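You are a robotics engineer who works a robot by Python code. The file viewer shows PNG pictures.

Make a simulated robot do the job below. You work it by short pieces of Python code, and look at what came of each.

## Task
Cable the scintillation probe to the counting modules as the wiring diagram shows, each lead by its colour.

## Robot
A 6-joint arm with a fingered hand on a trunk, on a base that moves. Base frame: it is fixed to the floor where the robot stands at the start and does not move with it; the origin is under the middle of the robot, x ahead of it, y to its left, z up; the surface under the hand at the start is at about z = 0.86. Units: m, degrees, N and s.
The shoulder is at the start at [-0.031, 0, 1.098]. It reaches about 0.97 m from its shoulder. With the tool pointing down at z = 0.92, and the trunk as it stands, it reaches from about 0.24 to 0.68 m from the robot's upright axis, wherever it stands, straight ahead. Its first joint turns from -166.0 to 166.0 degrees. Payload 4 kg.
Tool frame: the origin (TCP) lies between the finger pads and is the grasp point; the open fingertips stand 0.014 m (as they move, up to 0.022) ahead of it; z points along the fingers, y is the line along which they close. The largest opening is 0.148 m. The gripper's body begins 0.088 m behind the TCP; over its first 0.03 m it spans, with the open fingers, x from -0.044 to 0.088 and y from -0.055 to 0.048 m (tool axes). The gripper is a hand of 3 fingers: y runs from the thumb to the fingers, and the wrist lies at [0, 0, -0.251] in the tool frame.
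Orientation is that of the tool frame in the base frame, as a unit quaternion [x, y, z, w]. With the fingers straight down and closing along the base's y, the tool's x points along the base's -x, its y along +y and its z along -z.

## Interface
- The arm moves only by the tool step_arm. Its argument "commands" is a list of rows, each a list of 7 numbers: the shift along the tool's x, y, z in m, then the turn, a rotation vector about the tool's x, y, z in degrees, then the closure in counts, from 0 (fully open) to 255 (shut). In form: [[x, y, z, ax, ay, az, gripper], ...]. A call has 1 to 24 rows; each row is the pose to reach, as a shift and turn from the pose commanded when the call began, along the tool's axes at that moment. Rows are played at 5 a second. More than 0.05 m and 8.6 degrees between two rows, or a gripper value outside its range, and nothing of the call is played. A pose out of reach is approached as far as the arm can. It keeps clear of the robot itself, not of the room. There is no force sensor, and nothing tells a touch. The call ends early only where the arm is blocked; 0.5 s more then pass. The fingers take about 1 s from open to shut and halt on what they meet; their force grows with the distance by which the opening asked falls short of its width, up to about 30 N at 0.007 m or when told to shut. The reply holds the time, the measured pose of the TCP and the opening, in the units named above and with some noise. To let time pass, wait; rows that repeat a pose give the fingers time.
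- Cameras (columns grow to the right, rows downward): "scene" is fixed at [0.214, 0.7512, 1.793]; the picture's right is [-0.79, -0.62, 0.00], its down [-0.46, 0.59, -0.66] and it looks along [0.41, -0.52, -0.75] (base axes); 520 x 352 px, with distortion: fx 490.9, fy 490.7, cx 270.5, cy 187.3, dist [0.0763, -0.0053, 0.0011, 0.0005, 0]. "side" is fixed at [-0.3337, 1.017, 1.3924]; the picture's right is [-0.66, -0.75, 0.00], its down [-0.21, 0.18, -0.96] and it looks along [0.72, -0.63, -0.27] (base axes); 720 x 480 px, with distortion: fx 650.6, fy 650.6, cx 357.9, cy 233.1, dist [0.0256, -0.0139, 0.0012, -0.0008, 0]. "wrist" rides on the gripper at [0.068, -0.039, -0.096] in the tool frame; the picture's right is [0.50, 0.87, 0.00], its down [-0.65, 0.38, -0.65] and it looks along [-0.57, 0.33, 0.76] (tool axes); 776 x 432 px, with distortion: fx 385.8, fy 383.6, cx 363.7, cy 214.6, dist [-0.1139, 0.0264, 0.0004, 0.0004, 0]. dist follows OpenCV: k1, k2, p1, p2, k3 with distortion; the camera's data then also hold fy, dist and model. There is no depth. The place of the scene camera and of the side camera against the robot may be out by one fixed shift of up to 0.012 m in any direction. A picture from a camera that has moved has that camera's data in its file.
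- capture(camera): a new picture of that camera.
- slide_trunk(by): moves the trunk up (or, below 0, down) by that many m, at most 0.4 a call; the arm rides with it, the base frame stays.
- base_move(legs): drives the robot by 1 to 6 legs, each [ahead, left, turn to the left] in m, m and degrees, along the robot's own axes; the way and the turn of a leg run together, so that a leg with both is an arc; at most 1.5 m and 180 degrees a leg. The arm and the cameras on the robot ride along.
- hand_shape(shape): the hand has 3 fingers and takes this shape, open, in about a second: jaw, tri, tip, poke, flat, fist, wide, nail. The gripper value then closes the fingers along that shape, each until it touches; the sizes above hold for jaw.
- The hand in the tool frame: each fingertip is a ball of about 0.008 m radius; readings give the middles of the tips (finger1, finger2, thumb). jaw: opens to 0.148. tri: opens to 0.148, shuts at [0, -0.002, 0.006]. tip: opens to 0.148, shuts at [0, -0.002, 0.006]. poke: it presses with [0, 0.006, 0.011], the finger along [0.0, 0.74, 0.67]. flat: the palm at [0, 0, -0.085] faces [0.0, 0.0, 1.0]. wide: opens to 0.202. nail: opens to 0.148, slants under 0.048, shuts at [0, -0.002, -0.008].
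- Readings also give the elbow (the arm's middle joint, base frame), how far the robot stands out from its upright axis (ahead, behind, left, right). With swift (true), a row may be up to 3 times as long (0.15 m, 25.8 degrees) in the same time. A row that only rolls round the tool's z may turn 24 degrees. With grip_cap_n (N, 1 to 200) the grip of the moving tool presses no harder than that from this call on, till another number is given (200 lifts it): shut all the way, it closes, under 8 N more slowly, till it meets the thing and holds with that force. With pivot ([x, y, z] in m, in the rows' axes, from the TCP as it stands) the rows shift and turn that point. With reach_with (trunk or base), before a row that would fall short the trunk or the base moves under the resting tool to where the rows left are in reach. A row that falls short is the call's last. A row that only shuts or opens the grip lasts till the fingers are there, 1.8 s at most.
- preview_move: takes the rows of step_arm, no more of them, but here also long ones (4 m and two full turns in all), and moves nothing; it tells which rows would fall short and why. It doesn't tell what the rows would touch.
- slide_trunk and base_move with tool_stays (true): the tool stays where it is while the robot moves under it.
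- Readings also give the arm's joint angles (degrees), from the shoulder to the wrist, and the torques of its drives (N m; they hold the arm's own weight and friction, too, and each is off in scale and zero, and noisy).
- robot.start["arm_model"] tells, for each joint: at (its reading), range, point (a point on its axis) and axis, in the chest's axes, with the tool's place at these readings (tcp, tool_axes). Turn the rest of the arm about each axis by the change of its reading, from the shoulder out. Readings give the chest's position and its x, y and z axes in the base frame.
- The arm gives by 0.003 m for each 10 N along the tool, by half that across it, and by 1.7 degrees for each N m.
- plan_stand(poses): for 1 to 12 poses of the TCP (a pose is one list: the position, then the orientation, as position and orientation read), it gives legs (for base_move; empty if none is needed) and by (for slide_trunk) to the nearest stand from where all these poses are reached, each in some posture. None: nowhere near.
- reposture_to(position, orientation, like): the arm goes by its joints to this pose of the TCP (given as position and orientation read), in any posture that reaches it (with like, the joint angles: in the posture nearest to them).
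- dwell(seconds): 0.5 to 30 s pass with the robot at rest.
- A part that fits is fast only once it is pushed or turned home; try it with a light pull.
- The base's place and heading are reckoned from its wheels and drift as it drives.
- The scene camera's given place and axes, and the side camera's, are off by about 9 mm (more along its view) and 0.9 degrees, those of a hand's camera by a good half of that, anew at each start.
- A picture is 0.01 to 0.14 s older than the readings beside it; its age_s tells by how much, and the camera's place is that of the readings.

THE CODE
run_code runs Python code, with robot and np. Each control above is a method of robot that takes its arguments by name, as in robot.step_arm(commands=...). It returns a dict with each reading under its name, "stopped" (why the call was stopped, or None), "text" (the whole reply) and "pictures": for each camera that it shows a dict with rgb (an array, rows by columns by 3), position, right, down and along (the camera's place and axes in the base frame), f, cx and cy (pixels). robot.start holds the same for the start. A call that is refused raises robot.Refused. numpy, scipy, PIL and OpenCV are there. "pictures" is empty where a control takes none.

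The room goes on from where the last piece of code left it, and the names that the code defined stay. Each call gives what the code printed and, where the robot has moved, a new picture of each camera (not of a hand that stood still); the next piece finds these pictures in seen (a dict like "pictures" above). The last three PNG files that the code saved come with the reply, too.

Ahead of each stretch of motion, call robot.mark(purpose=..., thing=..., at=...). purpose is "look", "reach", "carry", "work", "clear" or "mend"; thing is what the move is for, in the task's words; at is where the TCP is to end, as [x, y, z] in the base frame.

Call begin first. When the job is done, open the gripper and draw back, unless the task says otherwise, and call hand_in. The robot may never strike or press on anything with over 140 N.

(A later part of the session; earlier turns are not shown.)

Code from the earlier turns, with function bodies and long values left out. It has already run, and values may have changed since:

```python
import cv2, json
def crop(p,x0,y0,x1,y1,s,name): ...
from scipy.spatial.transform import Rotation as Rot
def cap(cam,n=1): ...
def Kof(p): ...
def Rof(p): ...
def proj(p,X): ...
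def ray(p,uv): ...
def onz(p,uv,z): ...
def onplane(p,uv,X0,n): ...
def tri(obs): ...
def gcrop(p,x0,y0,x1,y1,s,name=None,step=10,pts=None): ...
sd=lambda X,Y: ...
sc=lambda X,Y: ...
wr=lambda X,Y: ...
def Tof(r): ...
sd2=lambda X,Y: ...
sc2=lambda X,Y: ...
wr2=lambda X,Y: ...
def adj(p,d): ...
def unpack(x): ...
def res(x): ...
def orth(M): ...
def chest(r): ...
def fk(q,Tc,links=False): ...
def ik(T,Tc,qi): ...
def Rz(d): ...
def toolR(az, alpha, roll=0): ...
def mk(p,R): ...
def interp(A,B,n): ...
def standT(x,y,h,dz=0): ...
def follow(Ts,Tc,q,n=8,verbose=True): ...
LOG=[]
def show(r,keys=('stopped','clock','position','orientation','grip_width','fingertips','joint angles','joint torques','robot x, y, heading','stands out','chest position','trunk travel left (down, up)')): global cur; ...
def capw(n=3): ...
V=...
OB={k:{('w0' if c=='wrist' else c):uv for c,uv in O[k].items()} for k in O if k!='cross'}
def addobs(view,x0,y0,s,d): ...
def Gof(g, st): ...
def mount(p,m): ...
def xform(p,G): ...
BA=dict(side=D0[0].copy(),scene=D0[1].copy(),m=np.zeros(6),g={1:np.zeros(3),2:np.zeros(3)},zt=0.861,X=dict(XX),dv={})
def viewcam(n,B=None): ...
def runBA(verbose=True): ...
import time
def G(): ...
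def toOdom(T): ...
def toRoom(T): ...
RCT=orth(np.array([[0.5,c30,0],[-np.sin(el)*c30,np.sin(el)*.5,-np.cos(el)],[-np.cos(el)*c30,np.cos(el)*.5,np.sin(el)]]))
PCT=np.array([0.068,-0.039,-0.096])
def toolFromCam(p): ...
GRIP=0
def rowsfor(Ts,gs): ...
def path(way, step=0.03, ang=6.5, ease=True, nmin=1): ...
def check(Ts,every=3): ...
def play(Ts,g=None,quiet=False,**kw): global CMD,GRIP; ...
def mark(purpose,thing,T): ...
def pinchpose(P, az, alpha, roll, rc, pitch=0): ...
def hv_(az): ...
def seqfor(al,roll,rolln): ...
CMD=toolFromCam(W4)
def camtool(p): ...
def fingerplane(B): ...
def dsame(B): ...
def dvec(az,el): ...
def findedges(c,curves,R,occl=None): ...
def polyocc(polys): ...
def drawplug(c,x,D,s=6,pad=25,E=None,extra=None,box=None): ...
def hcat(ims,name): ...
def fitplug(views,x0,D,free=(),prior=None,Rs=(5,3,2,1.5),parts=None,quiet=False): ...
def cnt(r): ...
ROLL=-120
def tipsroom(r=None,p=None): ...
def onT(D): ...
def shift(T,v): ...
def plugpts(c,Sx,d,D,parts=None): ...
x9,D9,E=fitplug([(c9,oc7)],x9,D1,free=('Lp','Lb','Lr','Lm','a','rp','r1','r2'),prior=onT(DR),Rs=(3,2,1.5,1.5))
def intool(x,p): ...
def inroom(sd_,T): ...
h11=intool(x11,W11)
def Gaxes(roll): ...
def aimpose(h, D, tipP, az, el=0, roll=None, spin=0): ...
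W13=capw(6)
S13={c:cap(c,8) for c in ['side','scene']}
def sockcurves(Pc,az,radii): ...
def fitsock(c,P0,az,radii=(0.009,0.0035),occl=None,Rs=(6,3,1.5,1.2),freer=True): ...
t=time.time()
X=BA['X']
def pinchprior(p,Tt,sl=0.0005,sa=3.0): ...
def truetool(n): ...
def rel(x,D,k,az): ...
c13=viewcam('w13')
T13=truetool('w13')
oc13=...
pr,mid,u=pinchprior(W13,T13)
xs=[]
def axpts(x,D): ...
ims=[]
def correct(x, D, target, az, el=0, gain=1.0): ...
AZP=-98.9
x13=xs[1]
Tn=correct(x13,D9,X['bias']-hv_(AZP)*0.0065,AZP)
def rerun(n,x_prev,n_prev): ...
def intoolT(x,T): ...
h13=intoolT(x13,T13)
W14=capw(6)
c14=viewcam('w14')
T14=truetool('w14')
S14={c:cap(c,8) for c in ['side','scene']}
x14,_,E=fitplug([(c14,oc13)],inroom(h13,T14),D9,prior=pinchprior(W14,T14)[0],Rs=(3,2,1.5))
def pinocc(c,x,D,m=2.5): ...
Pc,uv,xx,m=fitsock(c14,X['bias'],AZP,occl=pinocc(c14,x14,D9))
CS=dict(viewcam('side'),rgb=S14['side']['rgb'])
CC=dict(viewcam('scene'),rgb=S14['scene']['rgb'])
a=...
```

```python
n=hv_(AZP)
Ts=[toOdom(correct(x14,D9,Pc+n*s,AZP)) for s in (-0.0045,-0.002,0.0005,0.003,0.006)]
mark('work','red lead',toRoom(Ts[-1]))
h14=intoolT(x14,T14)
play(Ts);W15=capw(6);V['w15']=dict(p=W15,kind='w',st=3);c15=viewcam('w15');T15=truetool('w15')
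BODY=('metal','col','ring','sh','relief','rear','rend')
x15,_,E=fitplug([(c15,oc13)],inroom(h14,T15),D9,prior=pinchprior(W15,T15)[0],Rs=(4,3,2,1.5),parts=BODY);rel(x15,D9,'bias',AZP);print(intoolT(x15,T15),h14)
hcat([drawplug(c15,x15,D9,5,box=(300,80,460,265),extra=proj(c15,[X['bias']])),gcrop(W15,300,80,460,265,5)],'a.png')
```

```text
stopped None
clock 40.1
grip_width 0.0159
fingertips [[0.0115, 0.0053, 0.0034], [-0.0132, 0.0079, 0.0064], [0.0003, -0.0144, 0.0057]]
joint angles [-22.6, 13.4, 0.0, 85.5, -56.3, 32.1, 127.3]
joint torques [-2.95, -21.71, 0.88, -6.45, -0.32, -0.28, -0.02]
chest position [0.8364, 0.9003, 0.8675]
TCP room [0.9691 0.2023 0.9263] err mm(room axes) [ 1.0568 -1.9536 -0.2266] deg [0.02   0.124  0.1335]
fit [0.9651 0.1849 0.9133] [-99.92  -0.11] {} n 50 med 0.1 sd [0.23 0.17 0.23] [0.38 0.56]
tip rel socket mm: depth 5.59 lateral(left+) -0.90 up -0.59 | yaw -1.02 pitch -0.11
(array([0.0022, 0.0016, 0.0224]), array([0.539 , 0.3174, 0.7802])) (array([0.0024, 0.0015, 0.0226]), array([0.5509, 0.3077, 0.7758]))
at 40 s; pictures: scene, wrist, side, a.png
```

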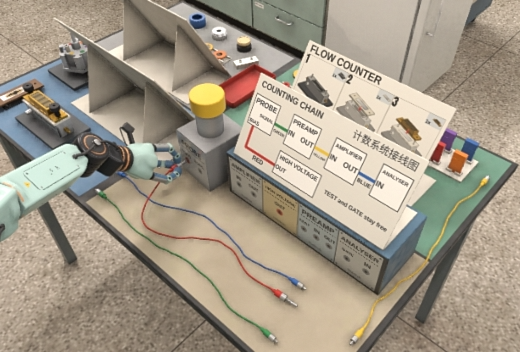

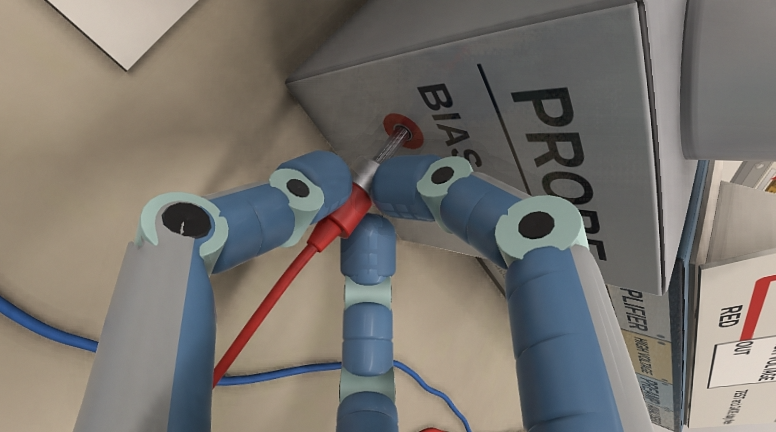

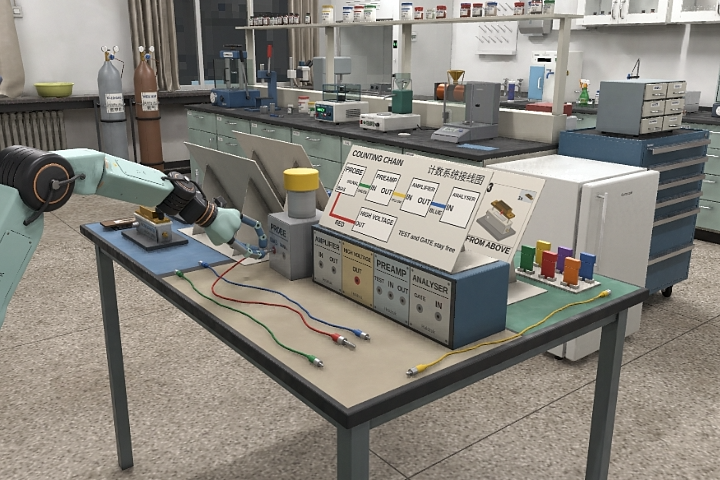

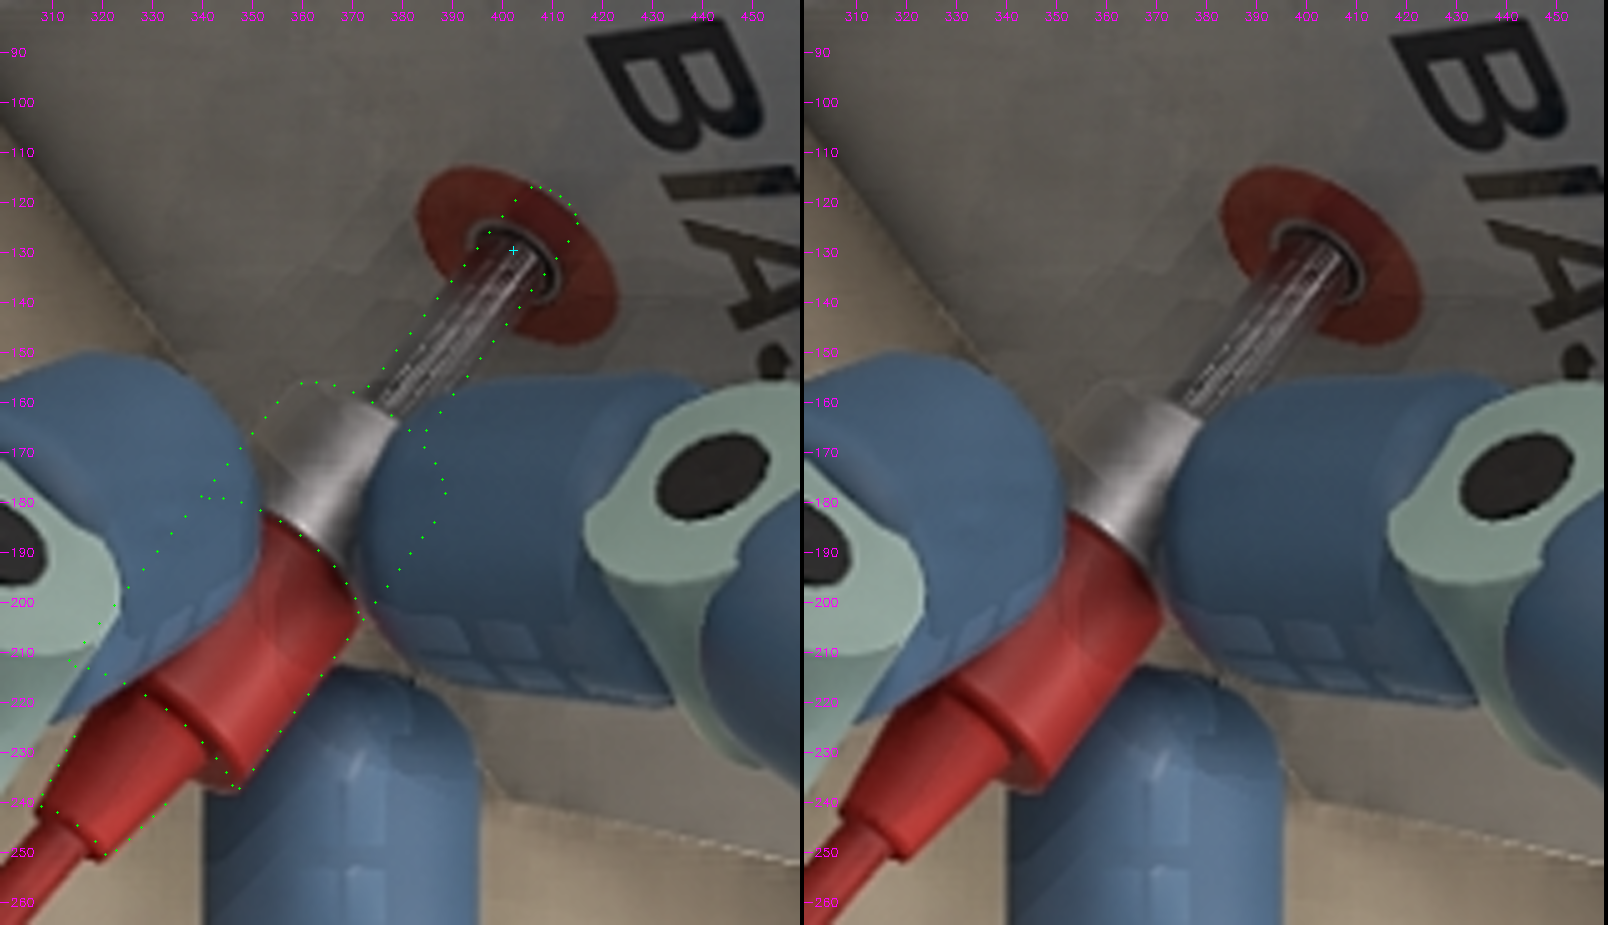

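```python
b=toRoom(CMD)
Ts=[toOdom(shift(b,n*s)) for s in (0.003,0.007,0.011,0.015,0.018,0.0205)]
mark('work','red lead',toRoom(Ts[-1]))
play(Ts);W16=capw(6);V['w16']=dict(p=W16,kind='w',st=3);c16=viewcam('w16');T16=truetool('w16')
x16,_,E=fitplug([(c16,oc13)],inroom(h14,T16),D9,prior=pinchprior(W16,T16)[0],Rs=(5,3,2,1.5),parts=BODY);rel(x16,D9,'bias',AZP);print(intoolT(x16,T16),h14)
hcat([drawplug(c16,x16,D9,5,box=(300,100,460,265),extra=proj(c16,[X['bias']])),gcrop(W16,300,100,460,265,5)],'a.png')
```

```text
stopped None
clock 41.8
grip_width 0.0145
fingertips [[0.0086, 0.005, 0.0034], [-0.0102, 0.0067, 0.0045], [0.0003, -0.0144, 0.0057]]
joint angles [-21.4, 16.0, 0.0, 80.9, -52.7, 32.3, 122.9]
joint torques [-1.27, -20.18, 0.99, -5.88, -0.34, -0.14, -0.01]
chest position [0.8365, 0.9008, 0.8675]
TCP room [0.9647 0.1835 0.928 ] err mm(room axes) [-0.2032 -0.5547  1.4734] deg [0.1035 0.0629 0.1535]
fit [0.9605 0.1647 0.9135] [-102.57    0.13] {} n 44 med 0.17 sd [0.27 0.22 0.3 ] [0.42 0.62]
tip rel socket mm: depth 26.15 lateral(left+) -3.63 up -0.24 | yaw -3.67 pitch 0.13
(array([0.0006, 0.002 , 0.0241]), array([0.5189, 0.3601, 0.7753])) (array([0.0024, 0.0015, 0.0226]), array([0.5509, 0.3077, 0.7758]))
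at 42 s; pictures: scene, wrist, side, a.png
```

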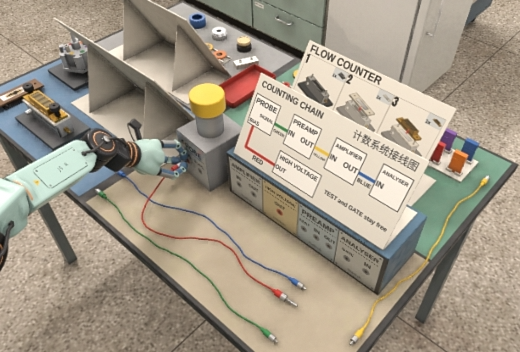

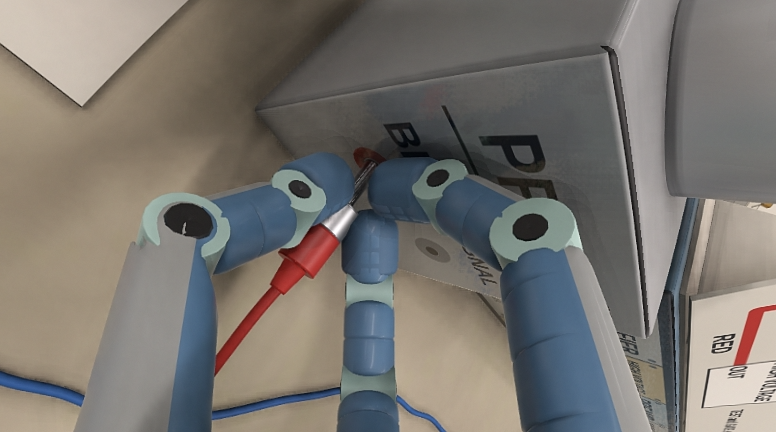

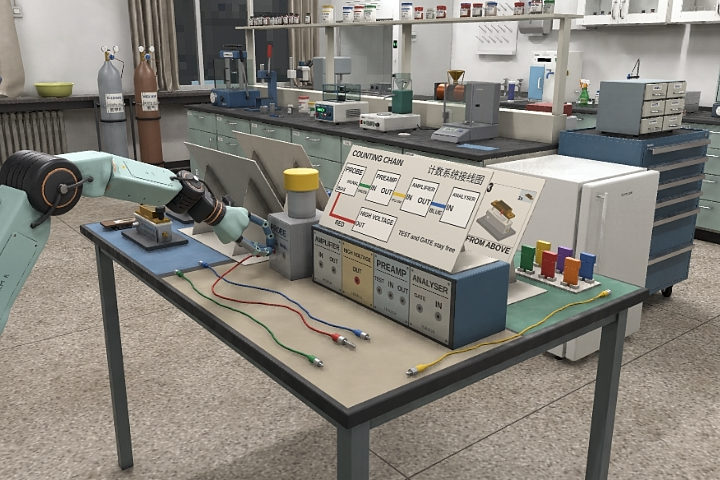

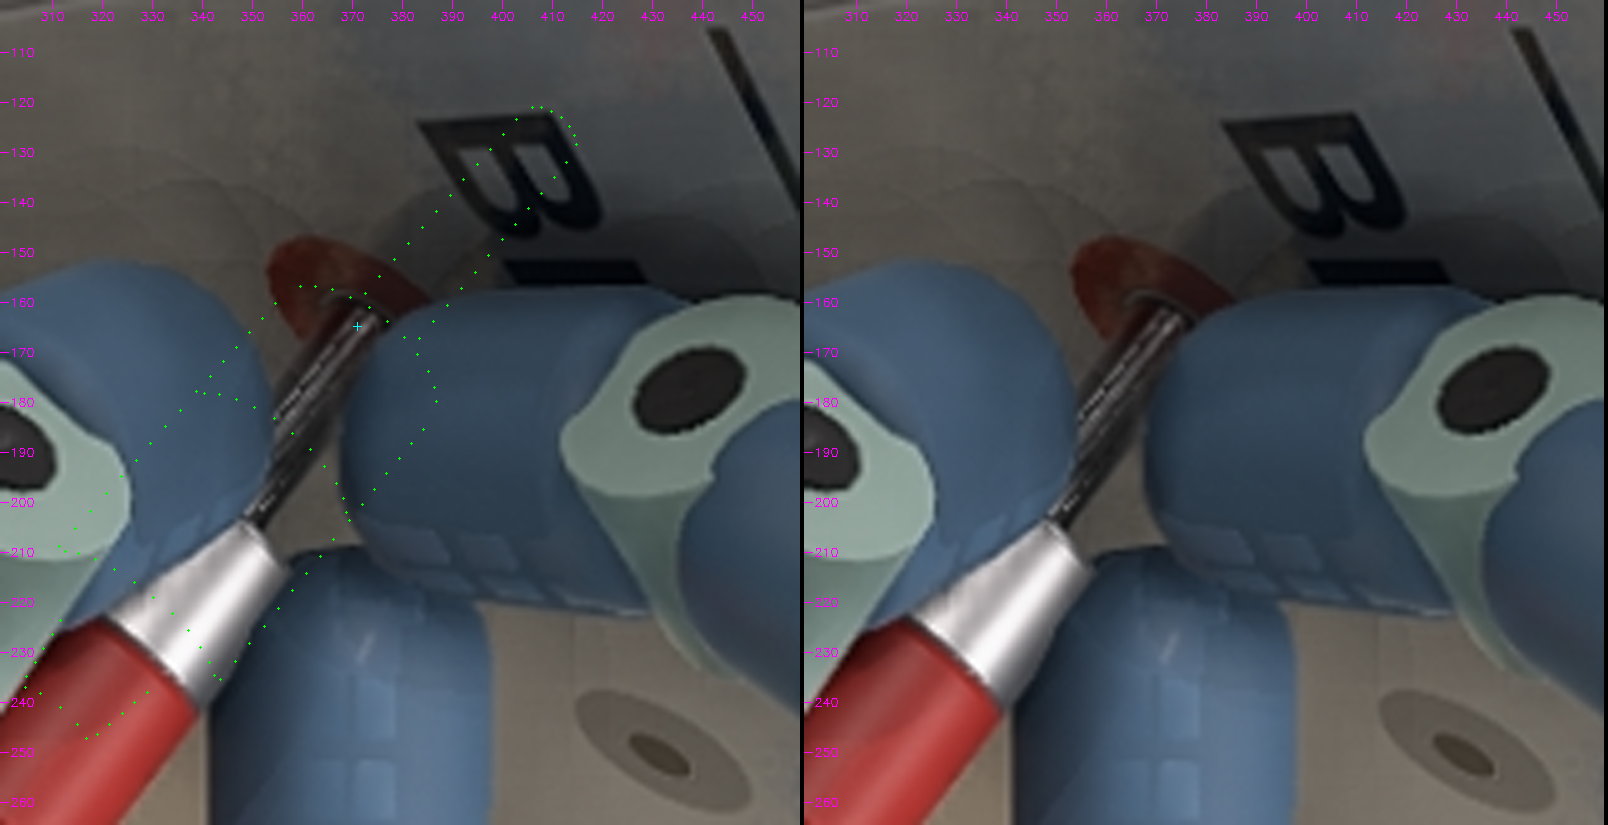

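```python
oc16=polyocc([[(270,160),(315,148),(340,155),(357,175),(356,195),(345,207),(320,224),(290,232)],[(365,190),(371,170),(390,155),(440,152),(440,225),(392,222),(372,210)]])
x16,_,E=fitplug([(c16,oc16)],x15+np.r_[n*0.001,1,0],D9,Rs=(8,5,3,2,1.5),parts=('metal','col','ring','relief','rear','rend'));rel(x16,D9,'bias',AZP)
tp=np.array(W16['tips'])@T16[:3,:3].T+T16[:3,3];u=np.array([-n[1],n[0],0])
print([(np.round([(t-X['bias'])@n*1e3,(t-X['bias'])@u*1e3,(t-X['bias'])[2]*1e3],1)) for t in tp])
S16={c:cap(c,8) for c in ['side','scene']}
hcat([drawplug(c16,x16,D9,5,box=(240,130,420,320),extra=proj(c16,[X['bias']])),np.vstack([gcrop(S16['side'],235,232,290,268,12,step=5),gcrop(S16['scene'],150,145,205,190,12,step=5)])],'a.png')
for r_ in LOG[-5:]: print(r_['joint torques'])
```

```text
fit [0.9627 0.1836 0.9109] [-104.45   -5.73] {} n 59 med 0.12 sd [0.24 0.16 0.29] [0.43 0.61]
tip rel socket mm: depth 6.97 lateral(left+) -5.32 up -5.73 | yaw -5.55 pitch -5.73
[array([-12.4,  -0.4,  19.2]), array([-21.4, -11.1,   6.5]), array([-21.1,  12.4,   4.7])]
[-2.44, -18.24, 1.11, -7.0, 0.09, -0.52, 0.0]
[-2.79, -19.12, 0.95, -6.64, -0.14, -0.17, -0.13]
[-2.23, -20.25, 0.94, -6.82, -0.2, -0.37, -0.08]
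[-2.95, -21.71, 0.88, -6.45, -0.32, -0.28, -0.02]
[-1.27, -20.18, 0.99, -5.88, -0.34, -0.14, -0.01]
at 42 s; pictures: a.png
```

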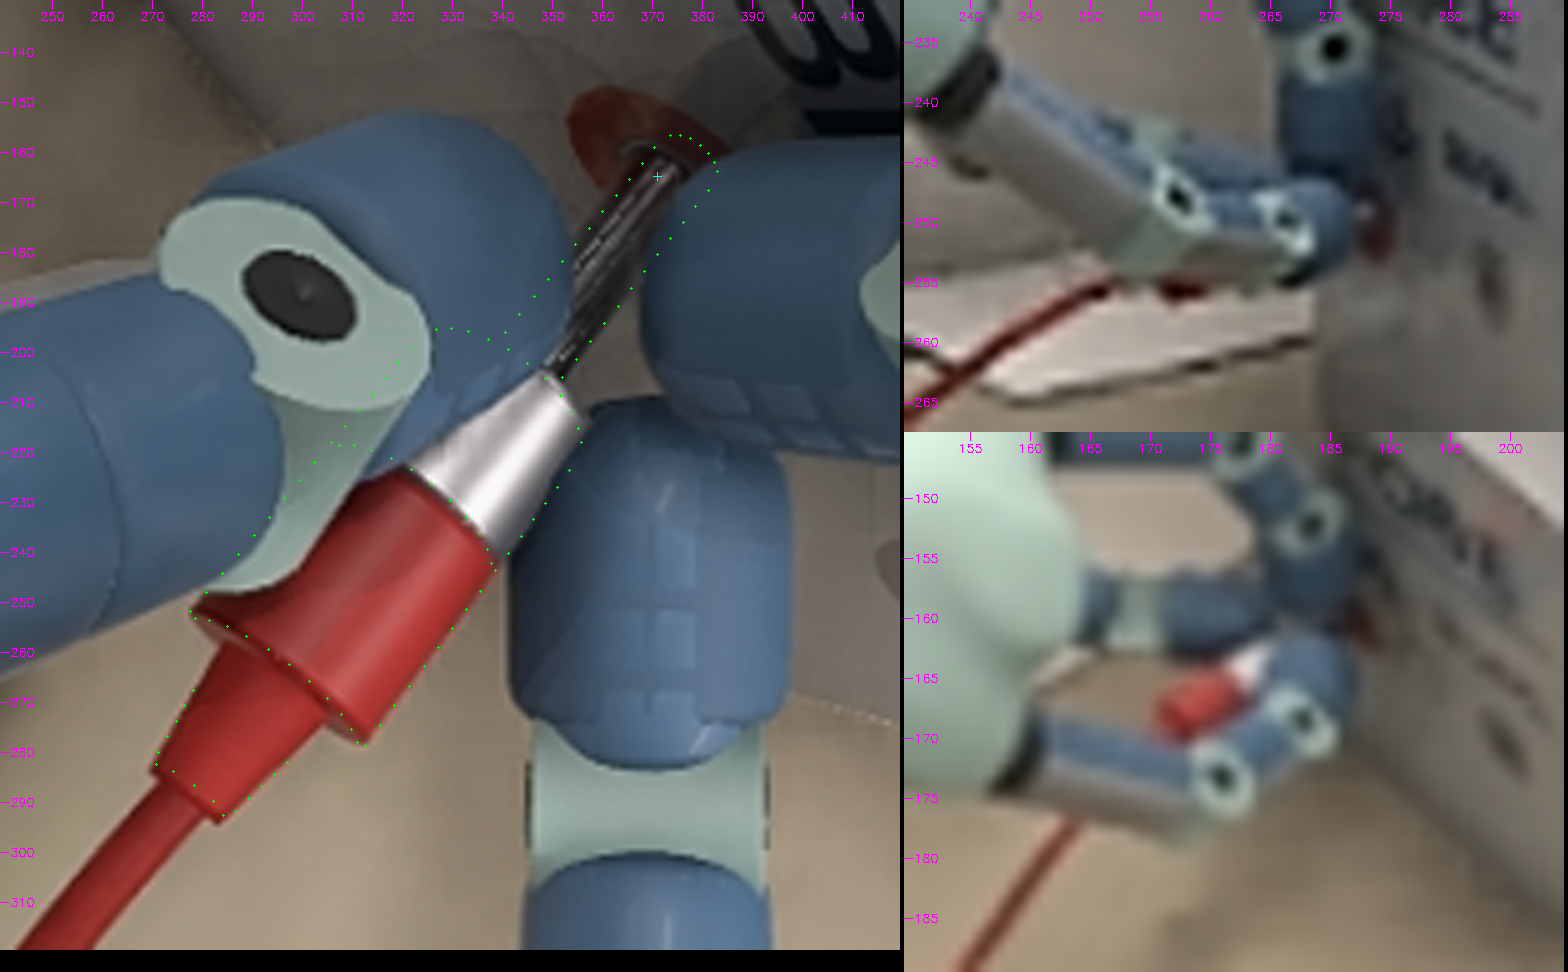

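```python
def holeprior(Pc,az,s=0.0003):
    n=hv_(az);u=np.array([-n[1],n[0],0])
    def f(x):
        d=dvec(x[3],x[4]);Q=x[:3]+d*((Pc-x[:3])@n)/(d@n)-Pc;return [Q@u/s,Q[2]/s]
    return f
x16,_,E=fitplug([(c16,oc16)],x15+np.r_[n*0.001,1,0],D9,prior=holeprior(X['bias'],AZP,0.0001),Rs=(8,5,3,2,1.5),parts=('metal','col','ring','relief','rear','rend'));rel(x16,D9,'bias',AZP)
def centric(Pc,az,alpha,roll,spin=0):
    R=Rot.from_rotvec(hv_(az)*np.radians(spin)).as_matrix()@toolR(az,alpha,roll);return mk(np.array(Pc)-R@np.array([0,0,0.005]),R)
Cg=x16[:3]-dvec(x16[3],x16[4])*0.017
for al,sp in ((66,0),(70,0),(70,-20),(75,-25)):
    Tg=centric(Cg,AZP,al,ROLL,sp);print(al,sp);check(path([Tg],step=0.006,ang=3),4)
```

```text
fit [0.9652 0.1828 0.9137] [-98.98   0.37] {} n 60 med 0.27 sd [0.12 0.09 0.14] [0.27 0.39]
tip rel socket mm: depth 7.62 lateral(left+) -0.10 up 0.09 | yaw -0.08 pitch 0.37
66 0
0 [0.9652 0.1857 0.9256] [-22.  16.  83. -57.  31. 127.] 0.0 
4 [0.9676 0.1991 0.9184] [-23.  13.  95. -94.  29. 164.] 0.0 
6 [0.9685 0.2041 0.9156] [ -24.   13.   98. -106.   31.  177.] 0.0 LIM
70 0
0 [0.9652 0.1855 0.9257] [-22.  16.  83. -57.  31. 127.] 0.0 
4 [0.9672 0.197  0.9193] [-23.  13.  95. -96.  29. 166.] 0.0 
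7 [0.9686 0.2043 0.9153] [ -24.   13.  101. -117.   34.  187.] 0.0 LIM
70 -20
0 [0.9651 0.185  0.926 ] [-22.  16.  82. -56.  32. 125.] 0.0 
4 [0.9668 0.1931 0.9214] [-24.  15.  89. -82.  34. 144.] 0.0 
8 [0.9685 0.2011 0.9169] [ -26.   16.   96. -103.   40.  158.] 0.0 
10 [0.9691 0.2042 0.9152] [ -27.   16.   98. -109.   43.  162.] 0.0 
75 -25
0 [0.9651 0.1849 0.926 ] [-22.  16.  82. -56.  32. 125.] 0.0 
4 [0.9665 0.1916 0.9221] [-24.  15.  89. -83.  33. 144.] 0.0 
8 [0.9679 0.1984 0.9182] [ -26.   16.   96. -105.   40.  159.] 0.0 
12 [0.9691 0.2043 0.9148] [ -27.   17.  101. -119.   47.  166.] 0.0
at 42 s; pictures: none, as the robot has not moved
```

```python
Tg=centric(Cg,AZP,70,ROLL,-20)
mark('reach','red lead',Tg)
Ts=[CMD]+path([Tg],step=0.008,ang=4.5)
play(Ts,cnt(0.022));W17=capw(6);V['w17']=dict(p=W17,kind='w',st=3);c17=viewcam('w17');T17=truetool('w17')
def tipsrel(p,T,Pc,az):
    n=hv_(az);u=np.array([-n[1],n[0],0]);tp=np.array(p['tips'])@T[:3,:3].T+T[:3,3]-Pc
    for nm,t in zip(('f1','f2','th'),tp): print(nm,'depth %.1f lat %.1f up %.1f radial %.1f'%(t@n*1e3,t@u*1e3,t[2]*1e3,np.hypot(t@u,t[2])*1e3))
tipsrel(W17,T17,X['bias'],AZP)
hcat([drawplug(c17,x16,D9,5,box=(270,100,480,300),extra=proj(c17,[X['bias']]))],'a.png')
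```

```text
stopped None
clock 44.5
grip_width 0.0268
fingertips [[0.0205, 0.0108, 0.0056], [-0.0193, 0.0108, 0.0054], [0.0003, -0.0215, 0.0058]]
joint angles [-26.8, 16.0, 0.0, 97.8, -109.5, 42.9, 162.2]
joint torques [-2.6, -21.3, 1.07, -6.32, -0.32, 0.54, -0.1]
chest position [0.8363, 0.9005, 0.8675]
TCP room [0.9689 0.2019 0.9144] err mm(room axes) [-0.1948 -2.2448 -0.8095] deg [ 0.0461  0.1623 -0.1266]
f1 depth -28.7 lat 9.1 up 19.0 radial 21.0
f2 depth -40.5 lat -20.7 up -4.7 radial 21.2
th depth -40.0 lat 15.1 up -16.9 radial 22.7
at 44 s; pictures: scene, wrist, side, a.png
```

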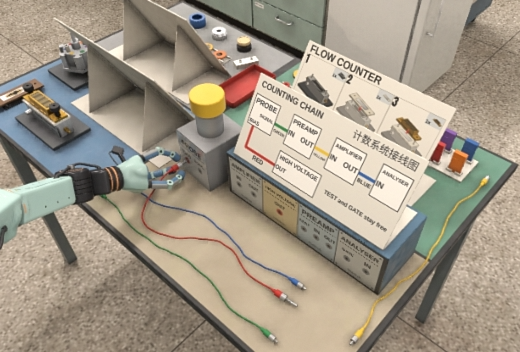

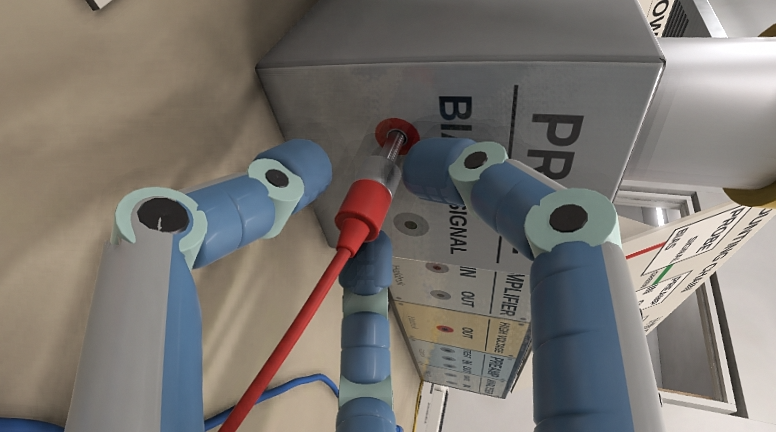

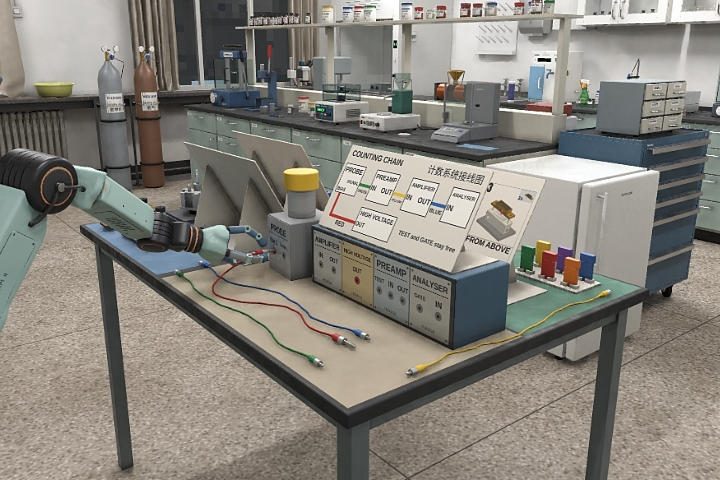

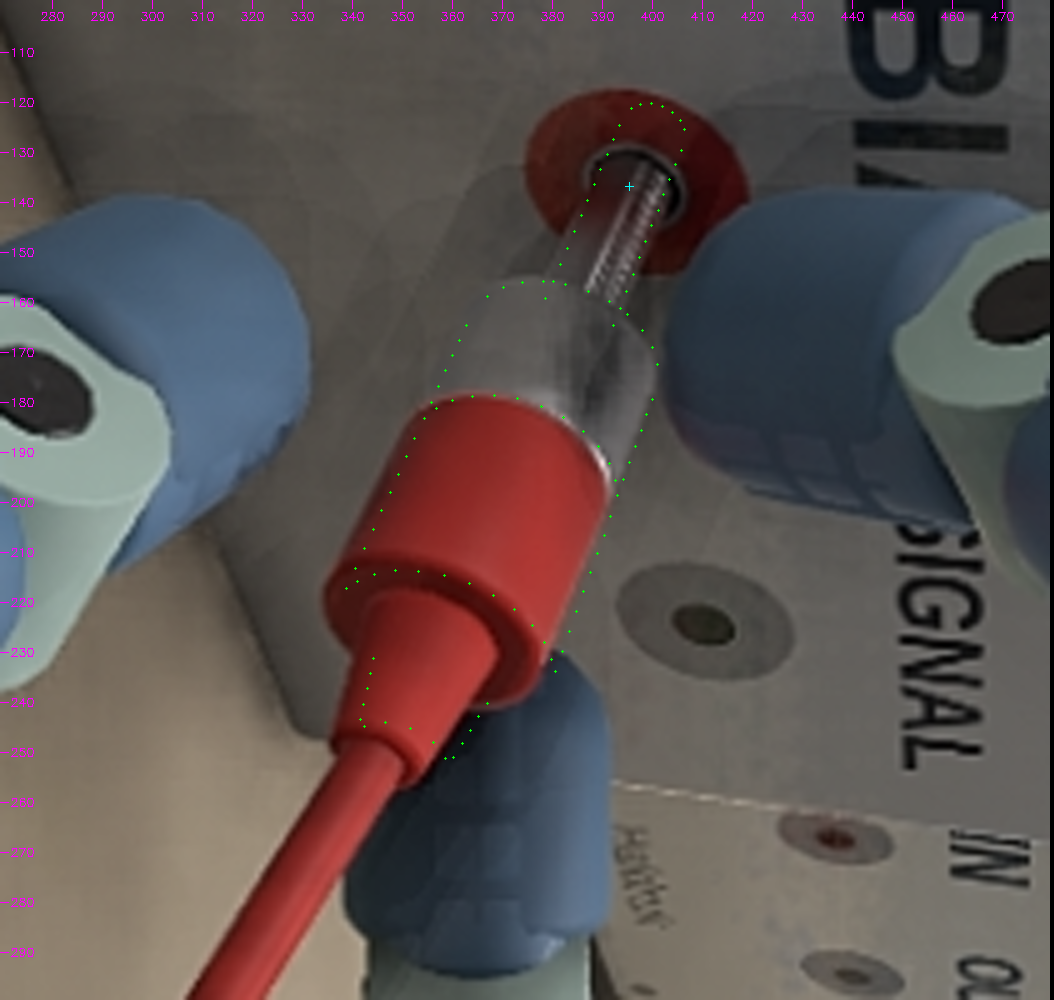

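```python
b=shift(toRoom(CMD),-0.001*n+[0,0,0.0003]-0.0008*u)
mark('work','red lead',shift(b,n*0.022))
play([toOdom(b)]*3,cnt(0.010),grip_cap_n=12);W18=capw(4);V['w18']=dict(p=W18,kind='w',st=3);c18=viewcam('w18');T18=truetool('w18');tipsrel(W18,T18,X['bias'],AZP)
def lag(T): 
    e=T[:3,3]-toRoom(CMD)[:3,3];print('lag mm n,u,z',np.round([e@n*1e3,e@u*1e3,e[2]*1e3],2))
lag(T18)
play([toOdom(shift(b,n*s)) for s in (0.002,0.005,0.008,0.011)]);W19=capw(4);V['w19']=dict(p=W19,kind='w',st=3);c19=viewcam('w19');T19=truetool('w19');tipsrel(W19,T19,X['bias'],AZP);lag(T19)
def seated(k,az,depth,D): return np.r_[X[k]+hv_(az)*(depth-D['Lp']),az,0]
hcat([drawplug(c18,seated('bias',AZP,0.0076,D9),D9,4,box=(290,100,470,300)),drawplug(c19,seated('bias',AZP,0.0176,D9),D9,4,box=(290,100,470,300))],'a.png')
```

```text
stopped None
clock 45.5
grip_width 0.0096
fingertips [[0.013, 0.0079, 0.0059], [-0.0114, 0.0058, 0.0058], [0.0002, -0.012, 0.0064]]
joint angles [-26.9, 15.8, 0.0, 98.1, -109.5, 43.0, 162.4]
joint torques [-2.2, -19.92, 1.09, -5.96, -0.33, 0.46, 0.0]
chest position [0.8364, 0.9004, 0.8675]
TCP room [0.9687 0.2032 0.9157] err mm(room axes) [ 0.1739 -2.0686  0.1905] deg [0.0796 0.178  0.0207]
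f1 depth -32.7 lat 4.2 up 12.1 radial 12.8
f2 depth -40.3 lat -12.7 up -3.9 radial 13.3
th depth -39.4 lat 7.5 up -10.4 radial 12.8
lag mm n,u,z [-0.49  0.52 -1.3 ]
stopped None
clock 46.8
grip_width 0.011
fingertips [[0.013, 0.007, 0.0053], [-0.0105, 0.0057, 0.0046], [0.0002, -0.012, 0.0064]]
joint angles [-26.3, 16.9, 0.0, 96.1, -109.0, 42.2, 161.3]
joint torques [-1.08, -20.69, 1.05, -6.95, -0.44, 0.56, -0.06]
chest position [0.8365, 0.9007, 0.8675]
TCP room [0.9669 0.1943 0.9148] err mm(room axes) [ 0.1334 -0.1029 -0.7095] deg [-0.1127  0.153  -0.0115]
f1 depth -23.5 lat 4.1 up 12.5 radial 13.1
f2 depth -31.3 lat -12.5 up -2.3 radial 12.7
th depth -29.5 lat 6.8 up -9.5 radial 11.7
lag mm n,u,z [-1.61 -0.18 -0.45]
at 47 s; pictures: scene, wrist, side, a.png
```

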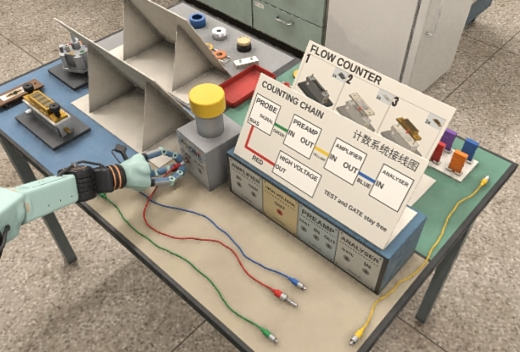

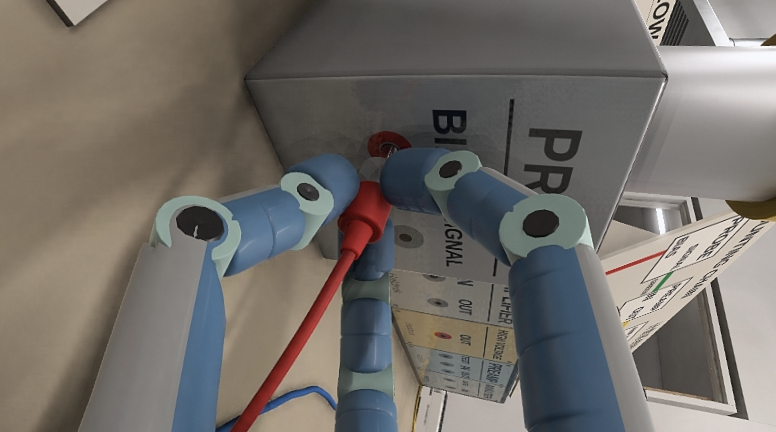

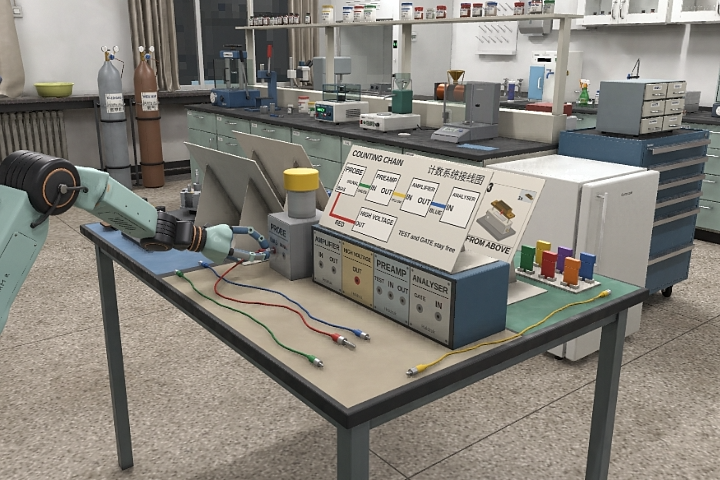

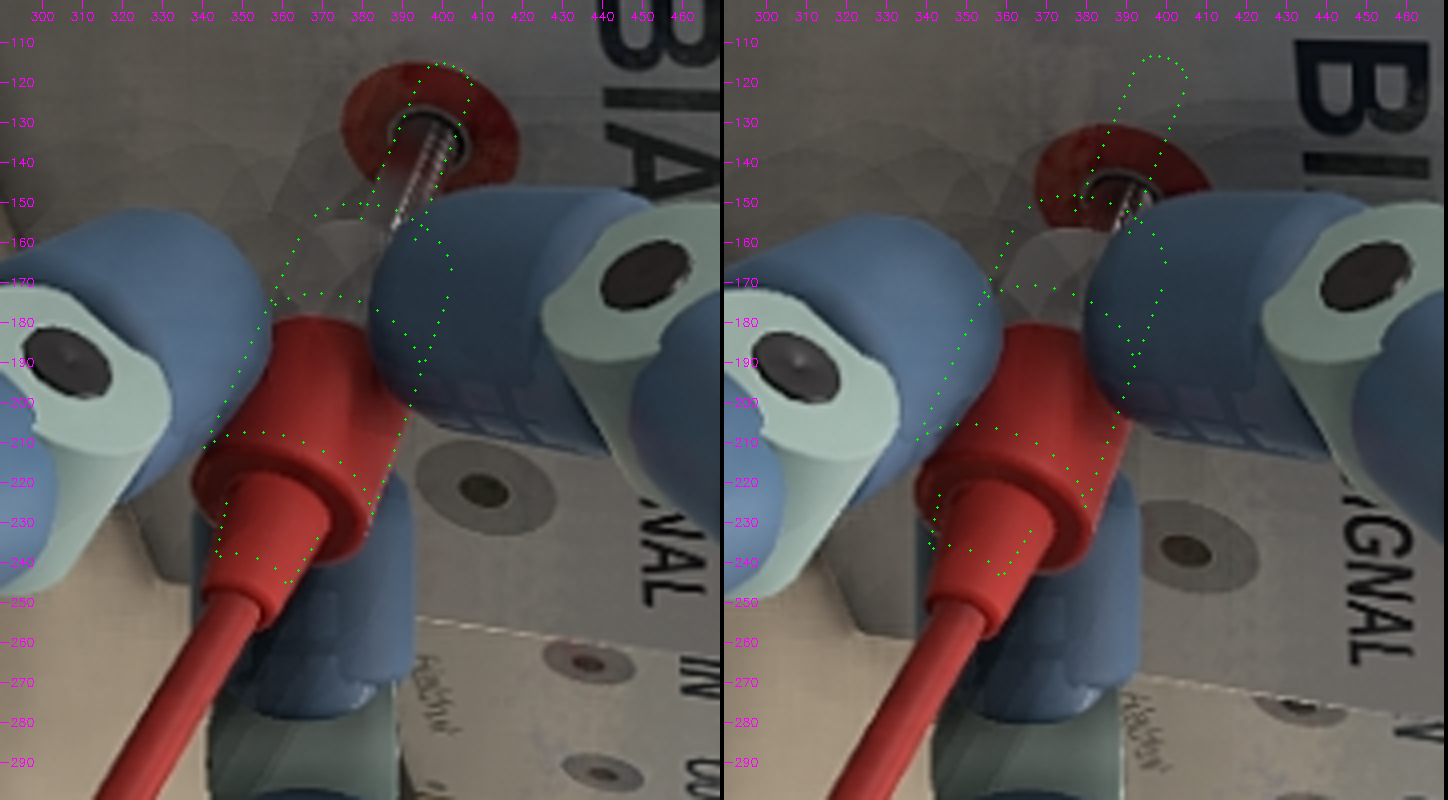

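```python
oc19=polyocc([[(270,170),(325,150),(348,158),(362,178),(358,197),(340,215),(300,240)],[(377,180),(383,158),(400,146),(450,143),(450,218),(402,212),(384,200)]])
x19,_,E=fitplug([(c19,oc19)],seated('bias',AZP,0.0135,D9),D9,prior=holeprior(X['bias'],AZP,0.0002),Rs=(5,3,2,1.5),parts=('metal','col','ring','relief','rear','rend'));rel(x19,D9,'bias',AZP)
gap=-(x19[:3]-X['bias'])@n;print('gap',gap)
b=toRoom(CMD);tot=gap+0.002
play([toOdom(shift(b,n*s)) for s in np.r_[np.linspace(0,tot,6)[1:],tot]]);W20=capw(4);V['w20']=dict(p=W20,kind='w',st=3);c20=viewcam('w20');T20=truetool('w20');tipsrel(W20,T20,X['bias'],AZP);lag(T20)
x20,_,E=fitplug([(c20,oc19)],inroom(intoolT(x19,T19),T20),D9,prior=holeprior(X['bias'],AZP,0.0002),Rs=(6,4,3,2,1.5),parts=('metal','col','ring','relief','rear','rend'));rel(x20,D9,'bias',AZP)
hcat([drawplug(c19,x19,D9,4,box=(290,100,470,300)),drawplug(c20,x20,D9,4,box=(290,100,470,300),extra=proj(c20,[X['bias'],X['sig']]))],'a.png')
```

```text
fit [0.9704 0.1853 0.9164] [-109.82   -5.76] {} n 45 med 0.23 sd [0.31 0.35 0.11] [0.38 0.24]
tip rel socket mm: depth 3.69 lateral(left+) -0.49 up -0.21 | yaw -10.92 pitch -5.76
gap 0.023511554846314776
stopped None
clock 48.2
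grip_width 0.0125
fingertips [[0.0088, 0.0047, 0.0019], [-0.0131, 0.0048, 0.0048], [-0.0001, -0.0135, 0.0059]]
joint angles [-25.0, 19.1, 0.0, 91.8, -107.8, 40.4, 159.0]
joint torques [3.02, -19.82, 1.04, -8.93, -0.9, 0.89, 0.04]
chest position [0.8351, 0.9024, 0.8668]
TCP room [0.965  0.1753 0.9182] err mm(room axes) [2.1609 6.0768 2.6905] deg [-0.0112  0.3819  0.0384]
f1 depth -8.6 lat 5.4 up 11.9 radial 13.0
f2 depth -12.2 lat -11.4 up -2.0 radial 11.6
th depth -10.6 lat 10.1 up -8.1 radial 13.0
lag mm n,u,z [-7.37  2.3   2.06]
fit [0.9601 0.1553 0.9133] [-104.33   -5.12] {} n 21 med 0.25 sd [0.23 1.08 0.2 ] [2.12 1.04]
tip rel socket mm: depth 35.38 lateral(left+) -3.40 up -3.01 | yaw -5.43 pitch -5.12
at 48 s; pictures: scene, wrist, side, a.png
```

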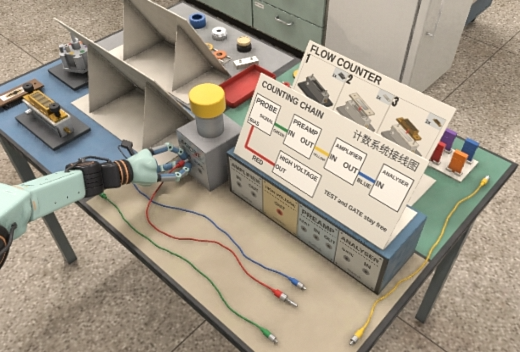

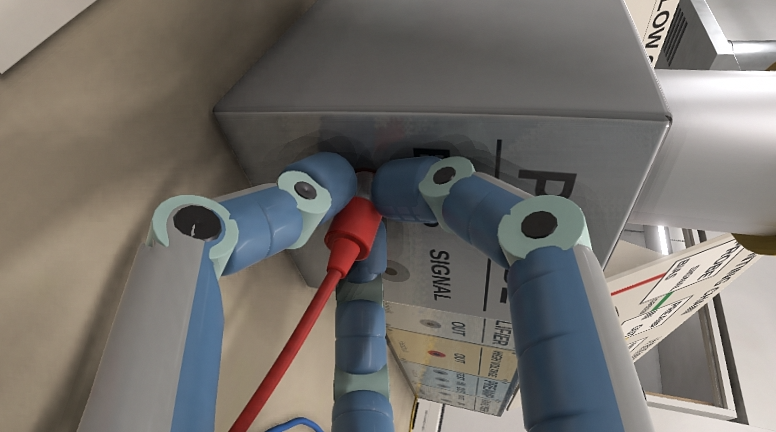

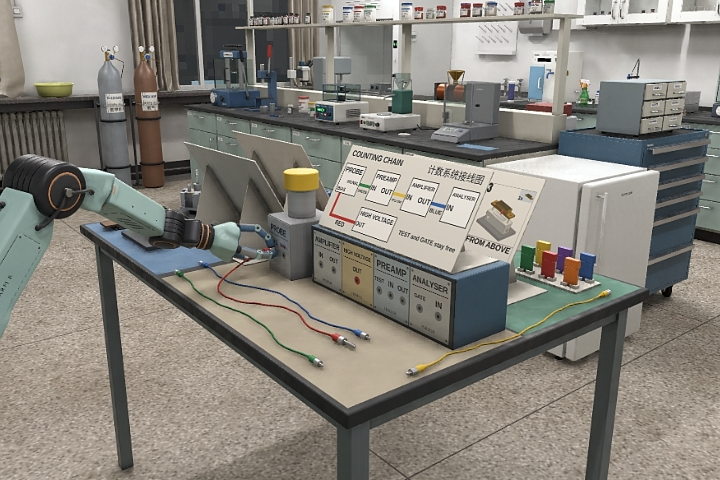

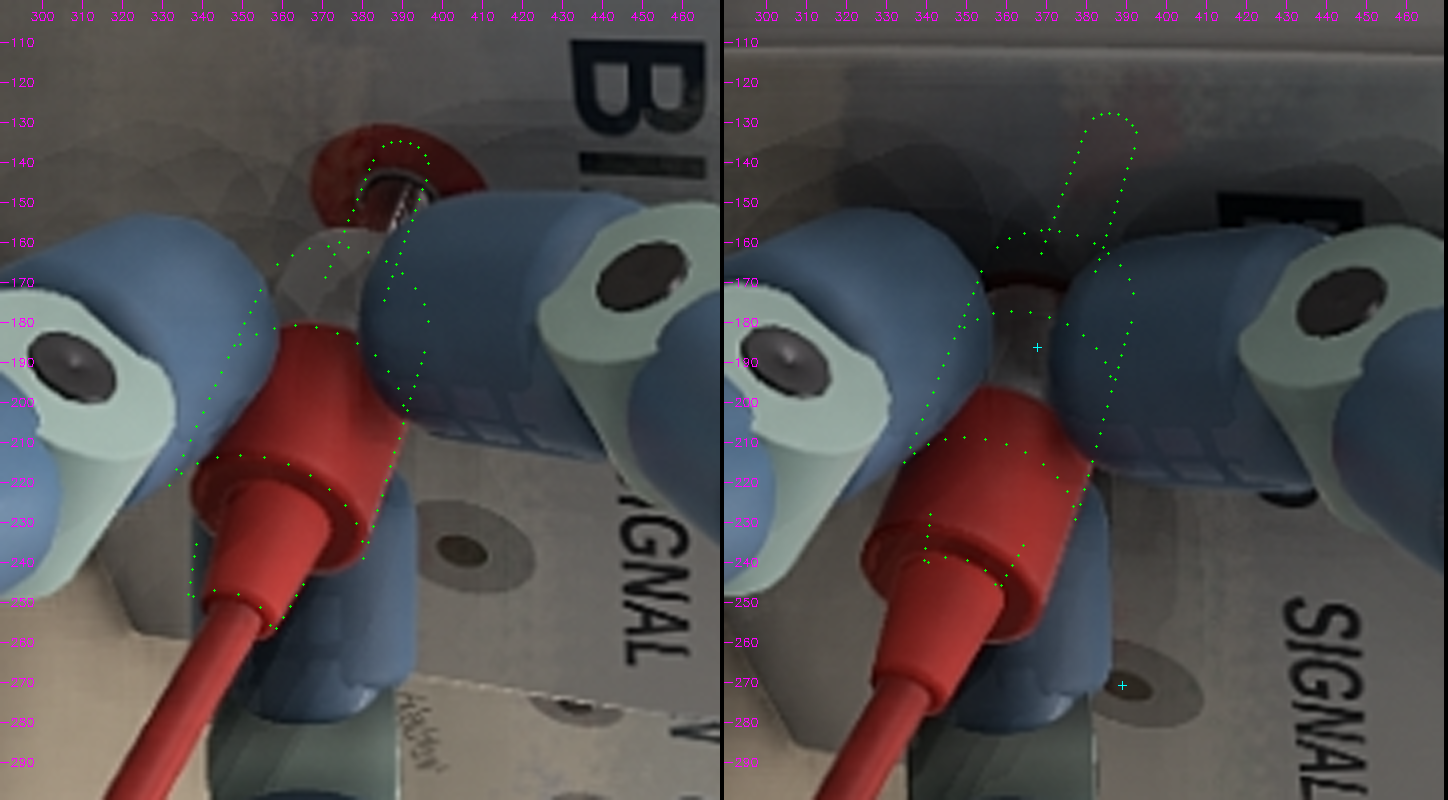

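```python
b=toRoom(CMD)
Tb=shift(b,-n*0.022)
mark('clear','red lead',Tb)
play([toOdom(shift(b,-n*s)) for s in (0.004,0.0065,0.0075,0.013,0.022)],[GRIP,cnt(0.022),cnt(0.022),cnt(0.022),cnt(0.022)]);W21=capw(6);V['w21']=dict(p=W21,kind='w',st=3);c21=viewcam('w21');T21=truetool('w21');tipsrel(W21,T21,X['bias'],AZP);lag(T21)
hcat([drawplug(c21,seated('bias',AZP,D9['Lp'],D9),D9,5,box=(290,110,470,300),extra=proj(c21,[X['bias'],X['sig']])),gcrop(W21,290,110,470,300,5)],'a.png')
```

```text
stopped None
clock 49.7
grip_width 0.03
fingertips [[0.0221, 0.0128, 0.0056], [-0.0191, 0.0114, 0.0056], [0.0, -0.0222, 0.0061]]
joint angles [-25.9, 17.5, 0.0, 95.0, -108.8, 41.7, 160.8]
joint torques [-2.74, -21.84, 1.06, -6.26, -0.33, 0.45, -0.08]
chest position [0.8355, 0.8988, 0.8682]
TCP room [0.966  0.1881 0.9147] err mm(room axes) [-0.2064 -2.7875 -0.8095] deg [-0.0312  0.1081 -0.    ]
f1 depth -13.9 lat 8.0 up 21.2 radial 22.7
f2 depth -26.2 lat -22.0 up -4.3 radial 22.4
th depth -25.9 lat 14.2 up -17.9 radial 22.9
lag mm n,u,z [ 0.56  0.66 -1.3 ]
at 50 s; pictures: scene, wrist, side, a.png
```

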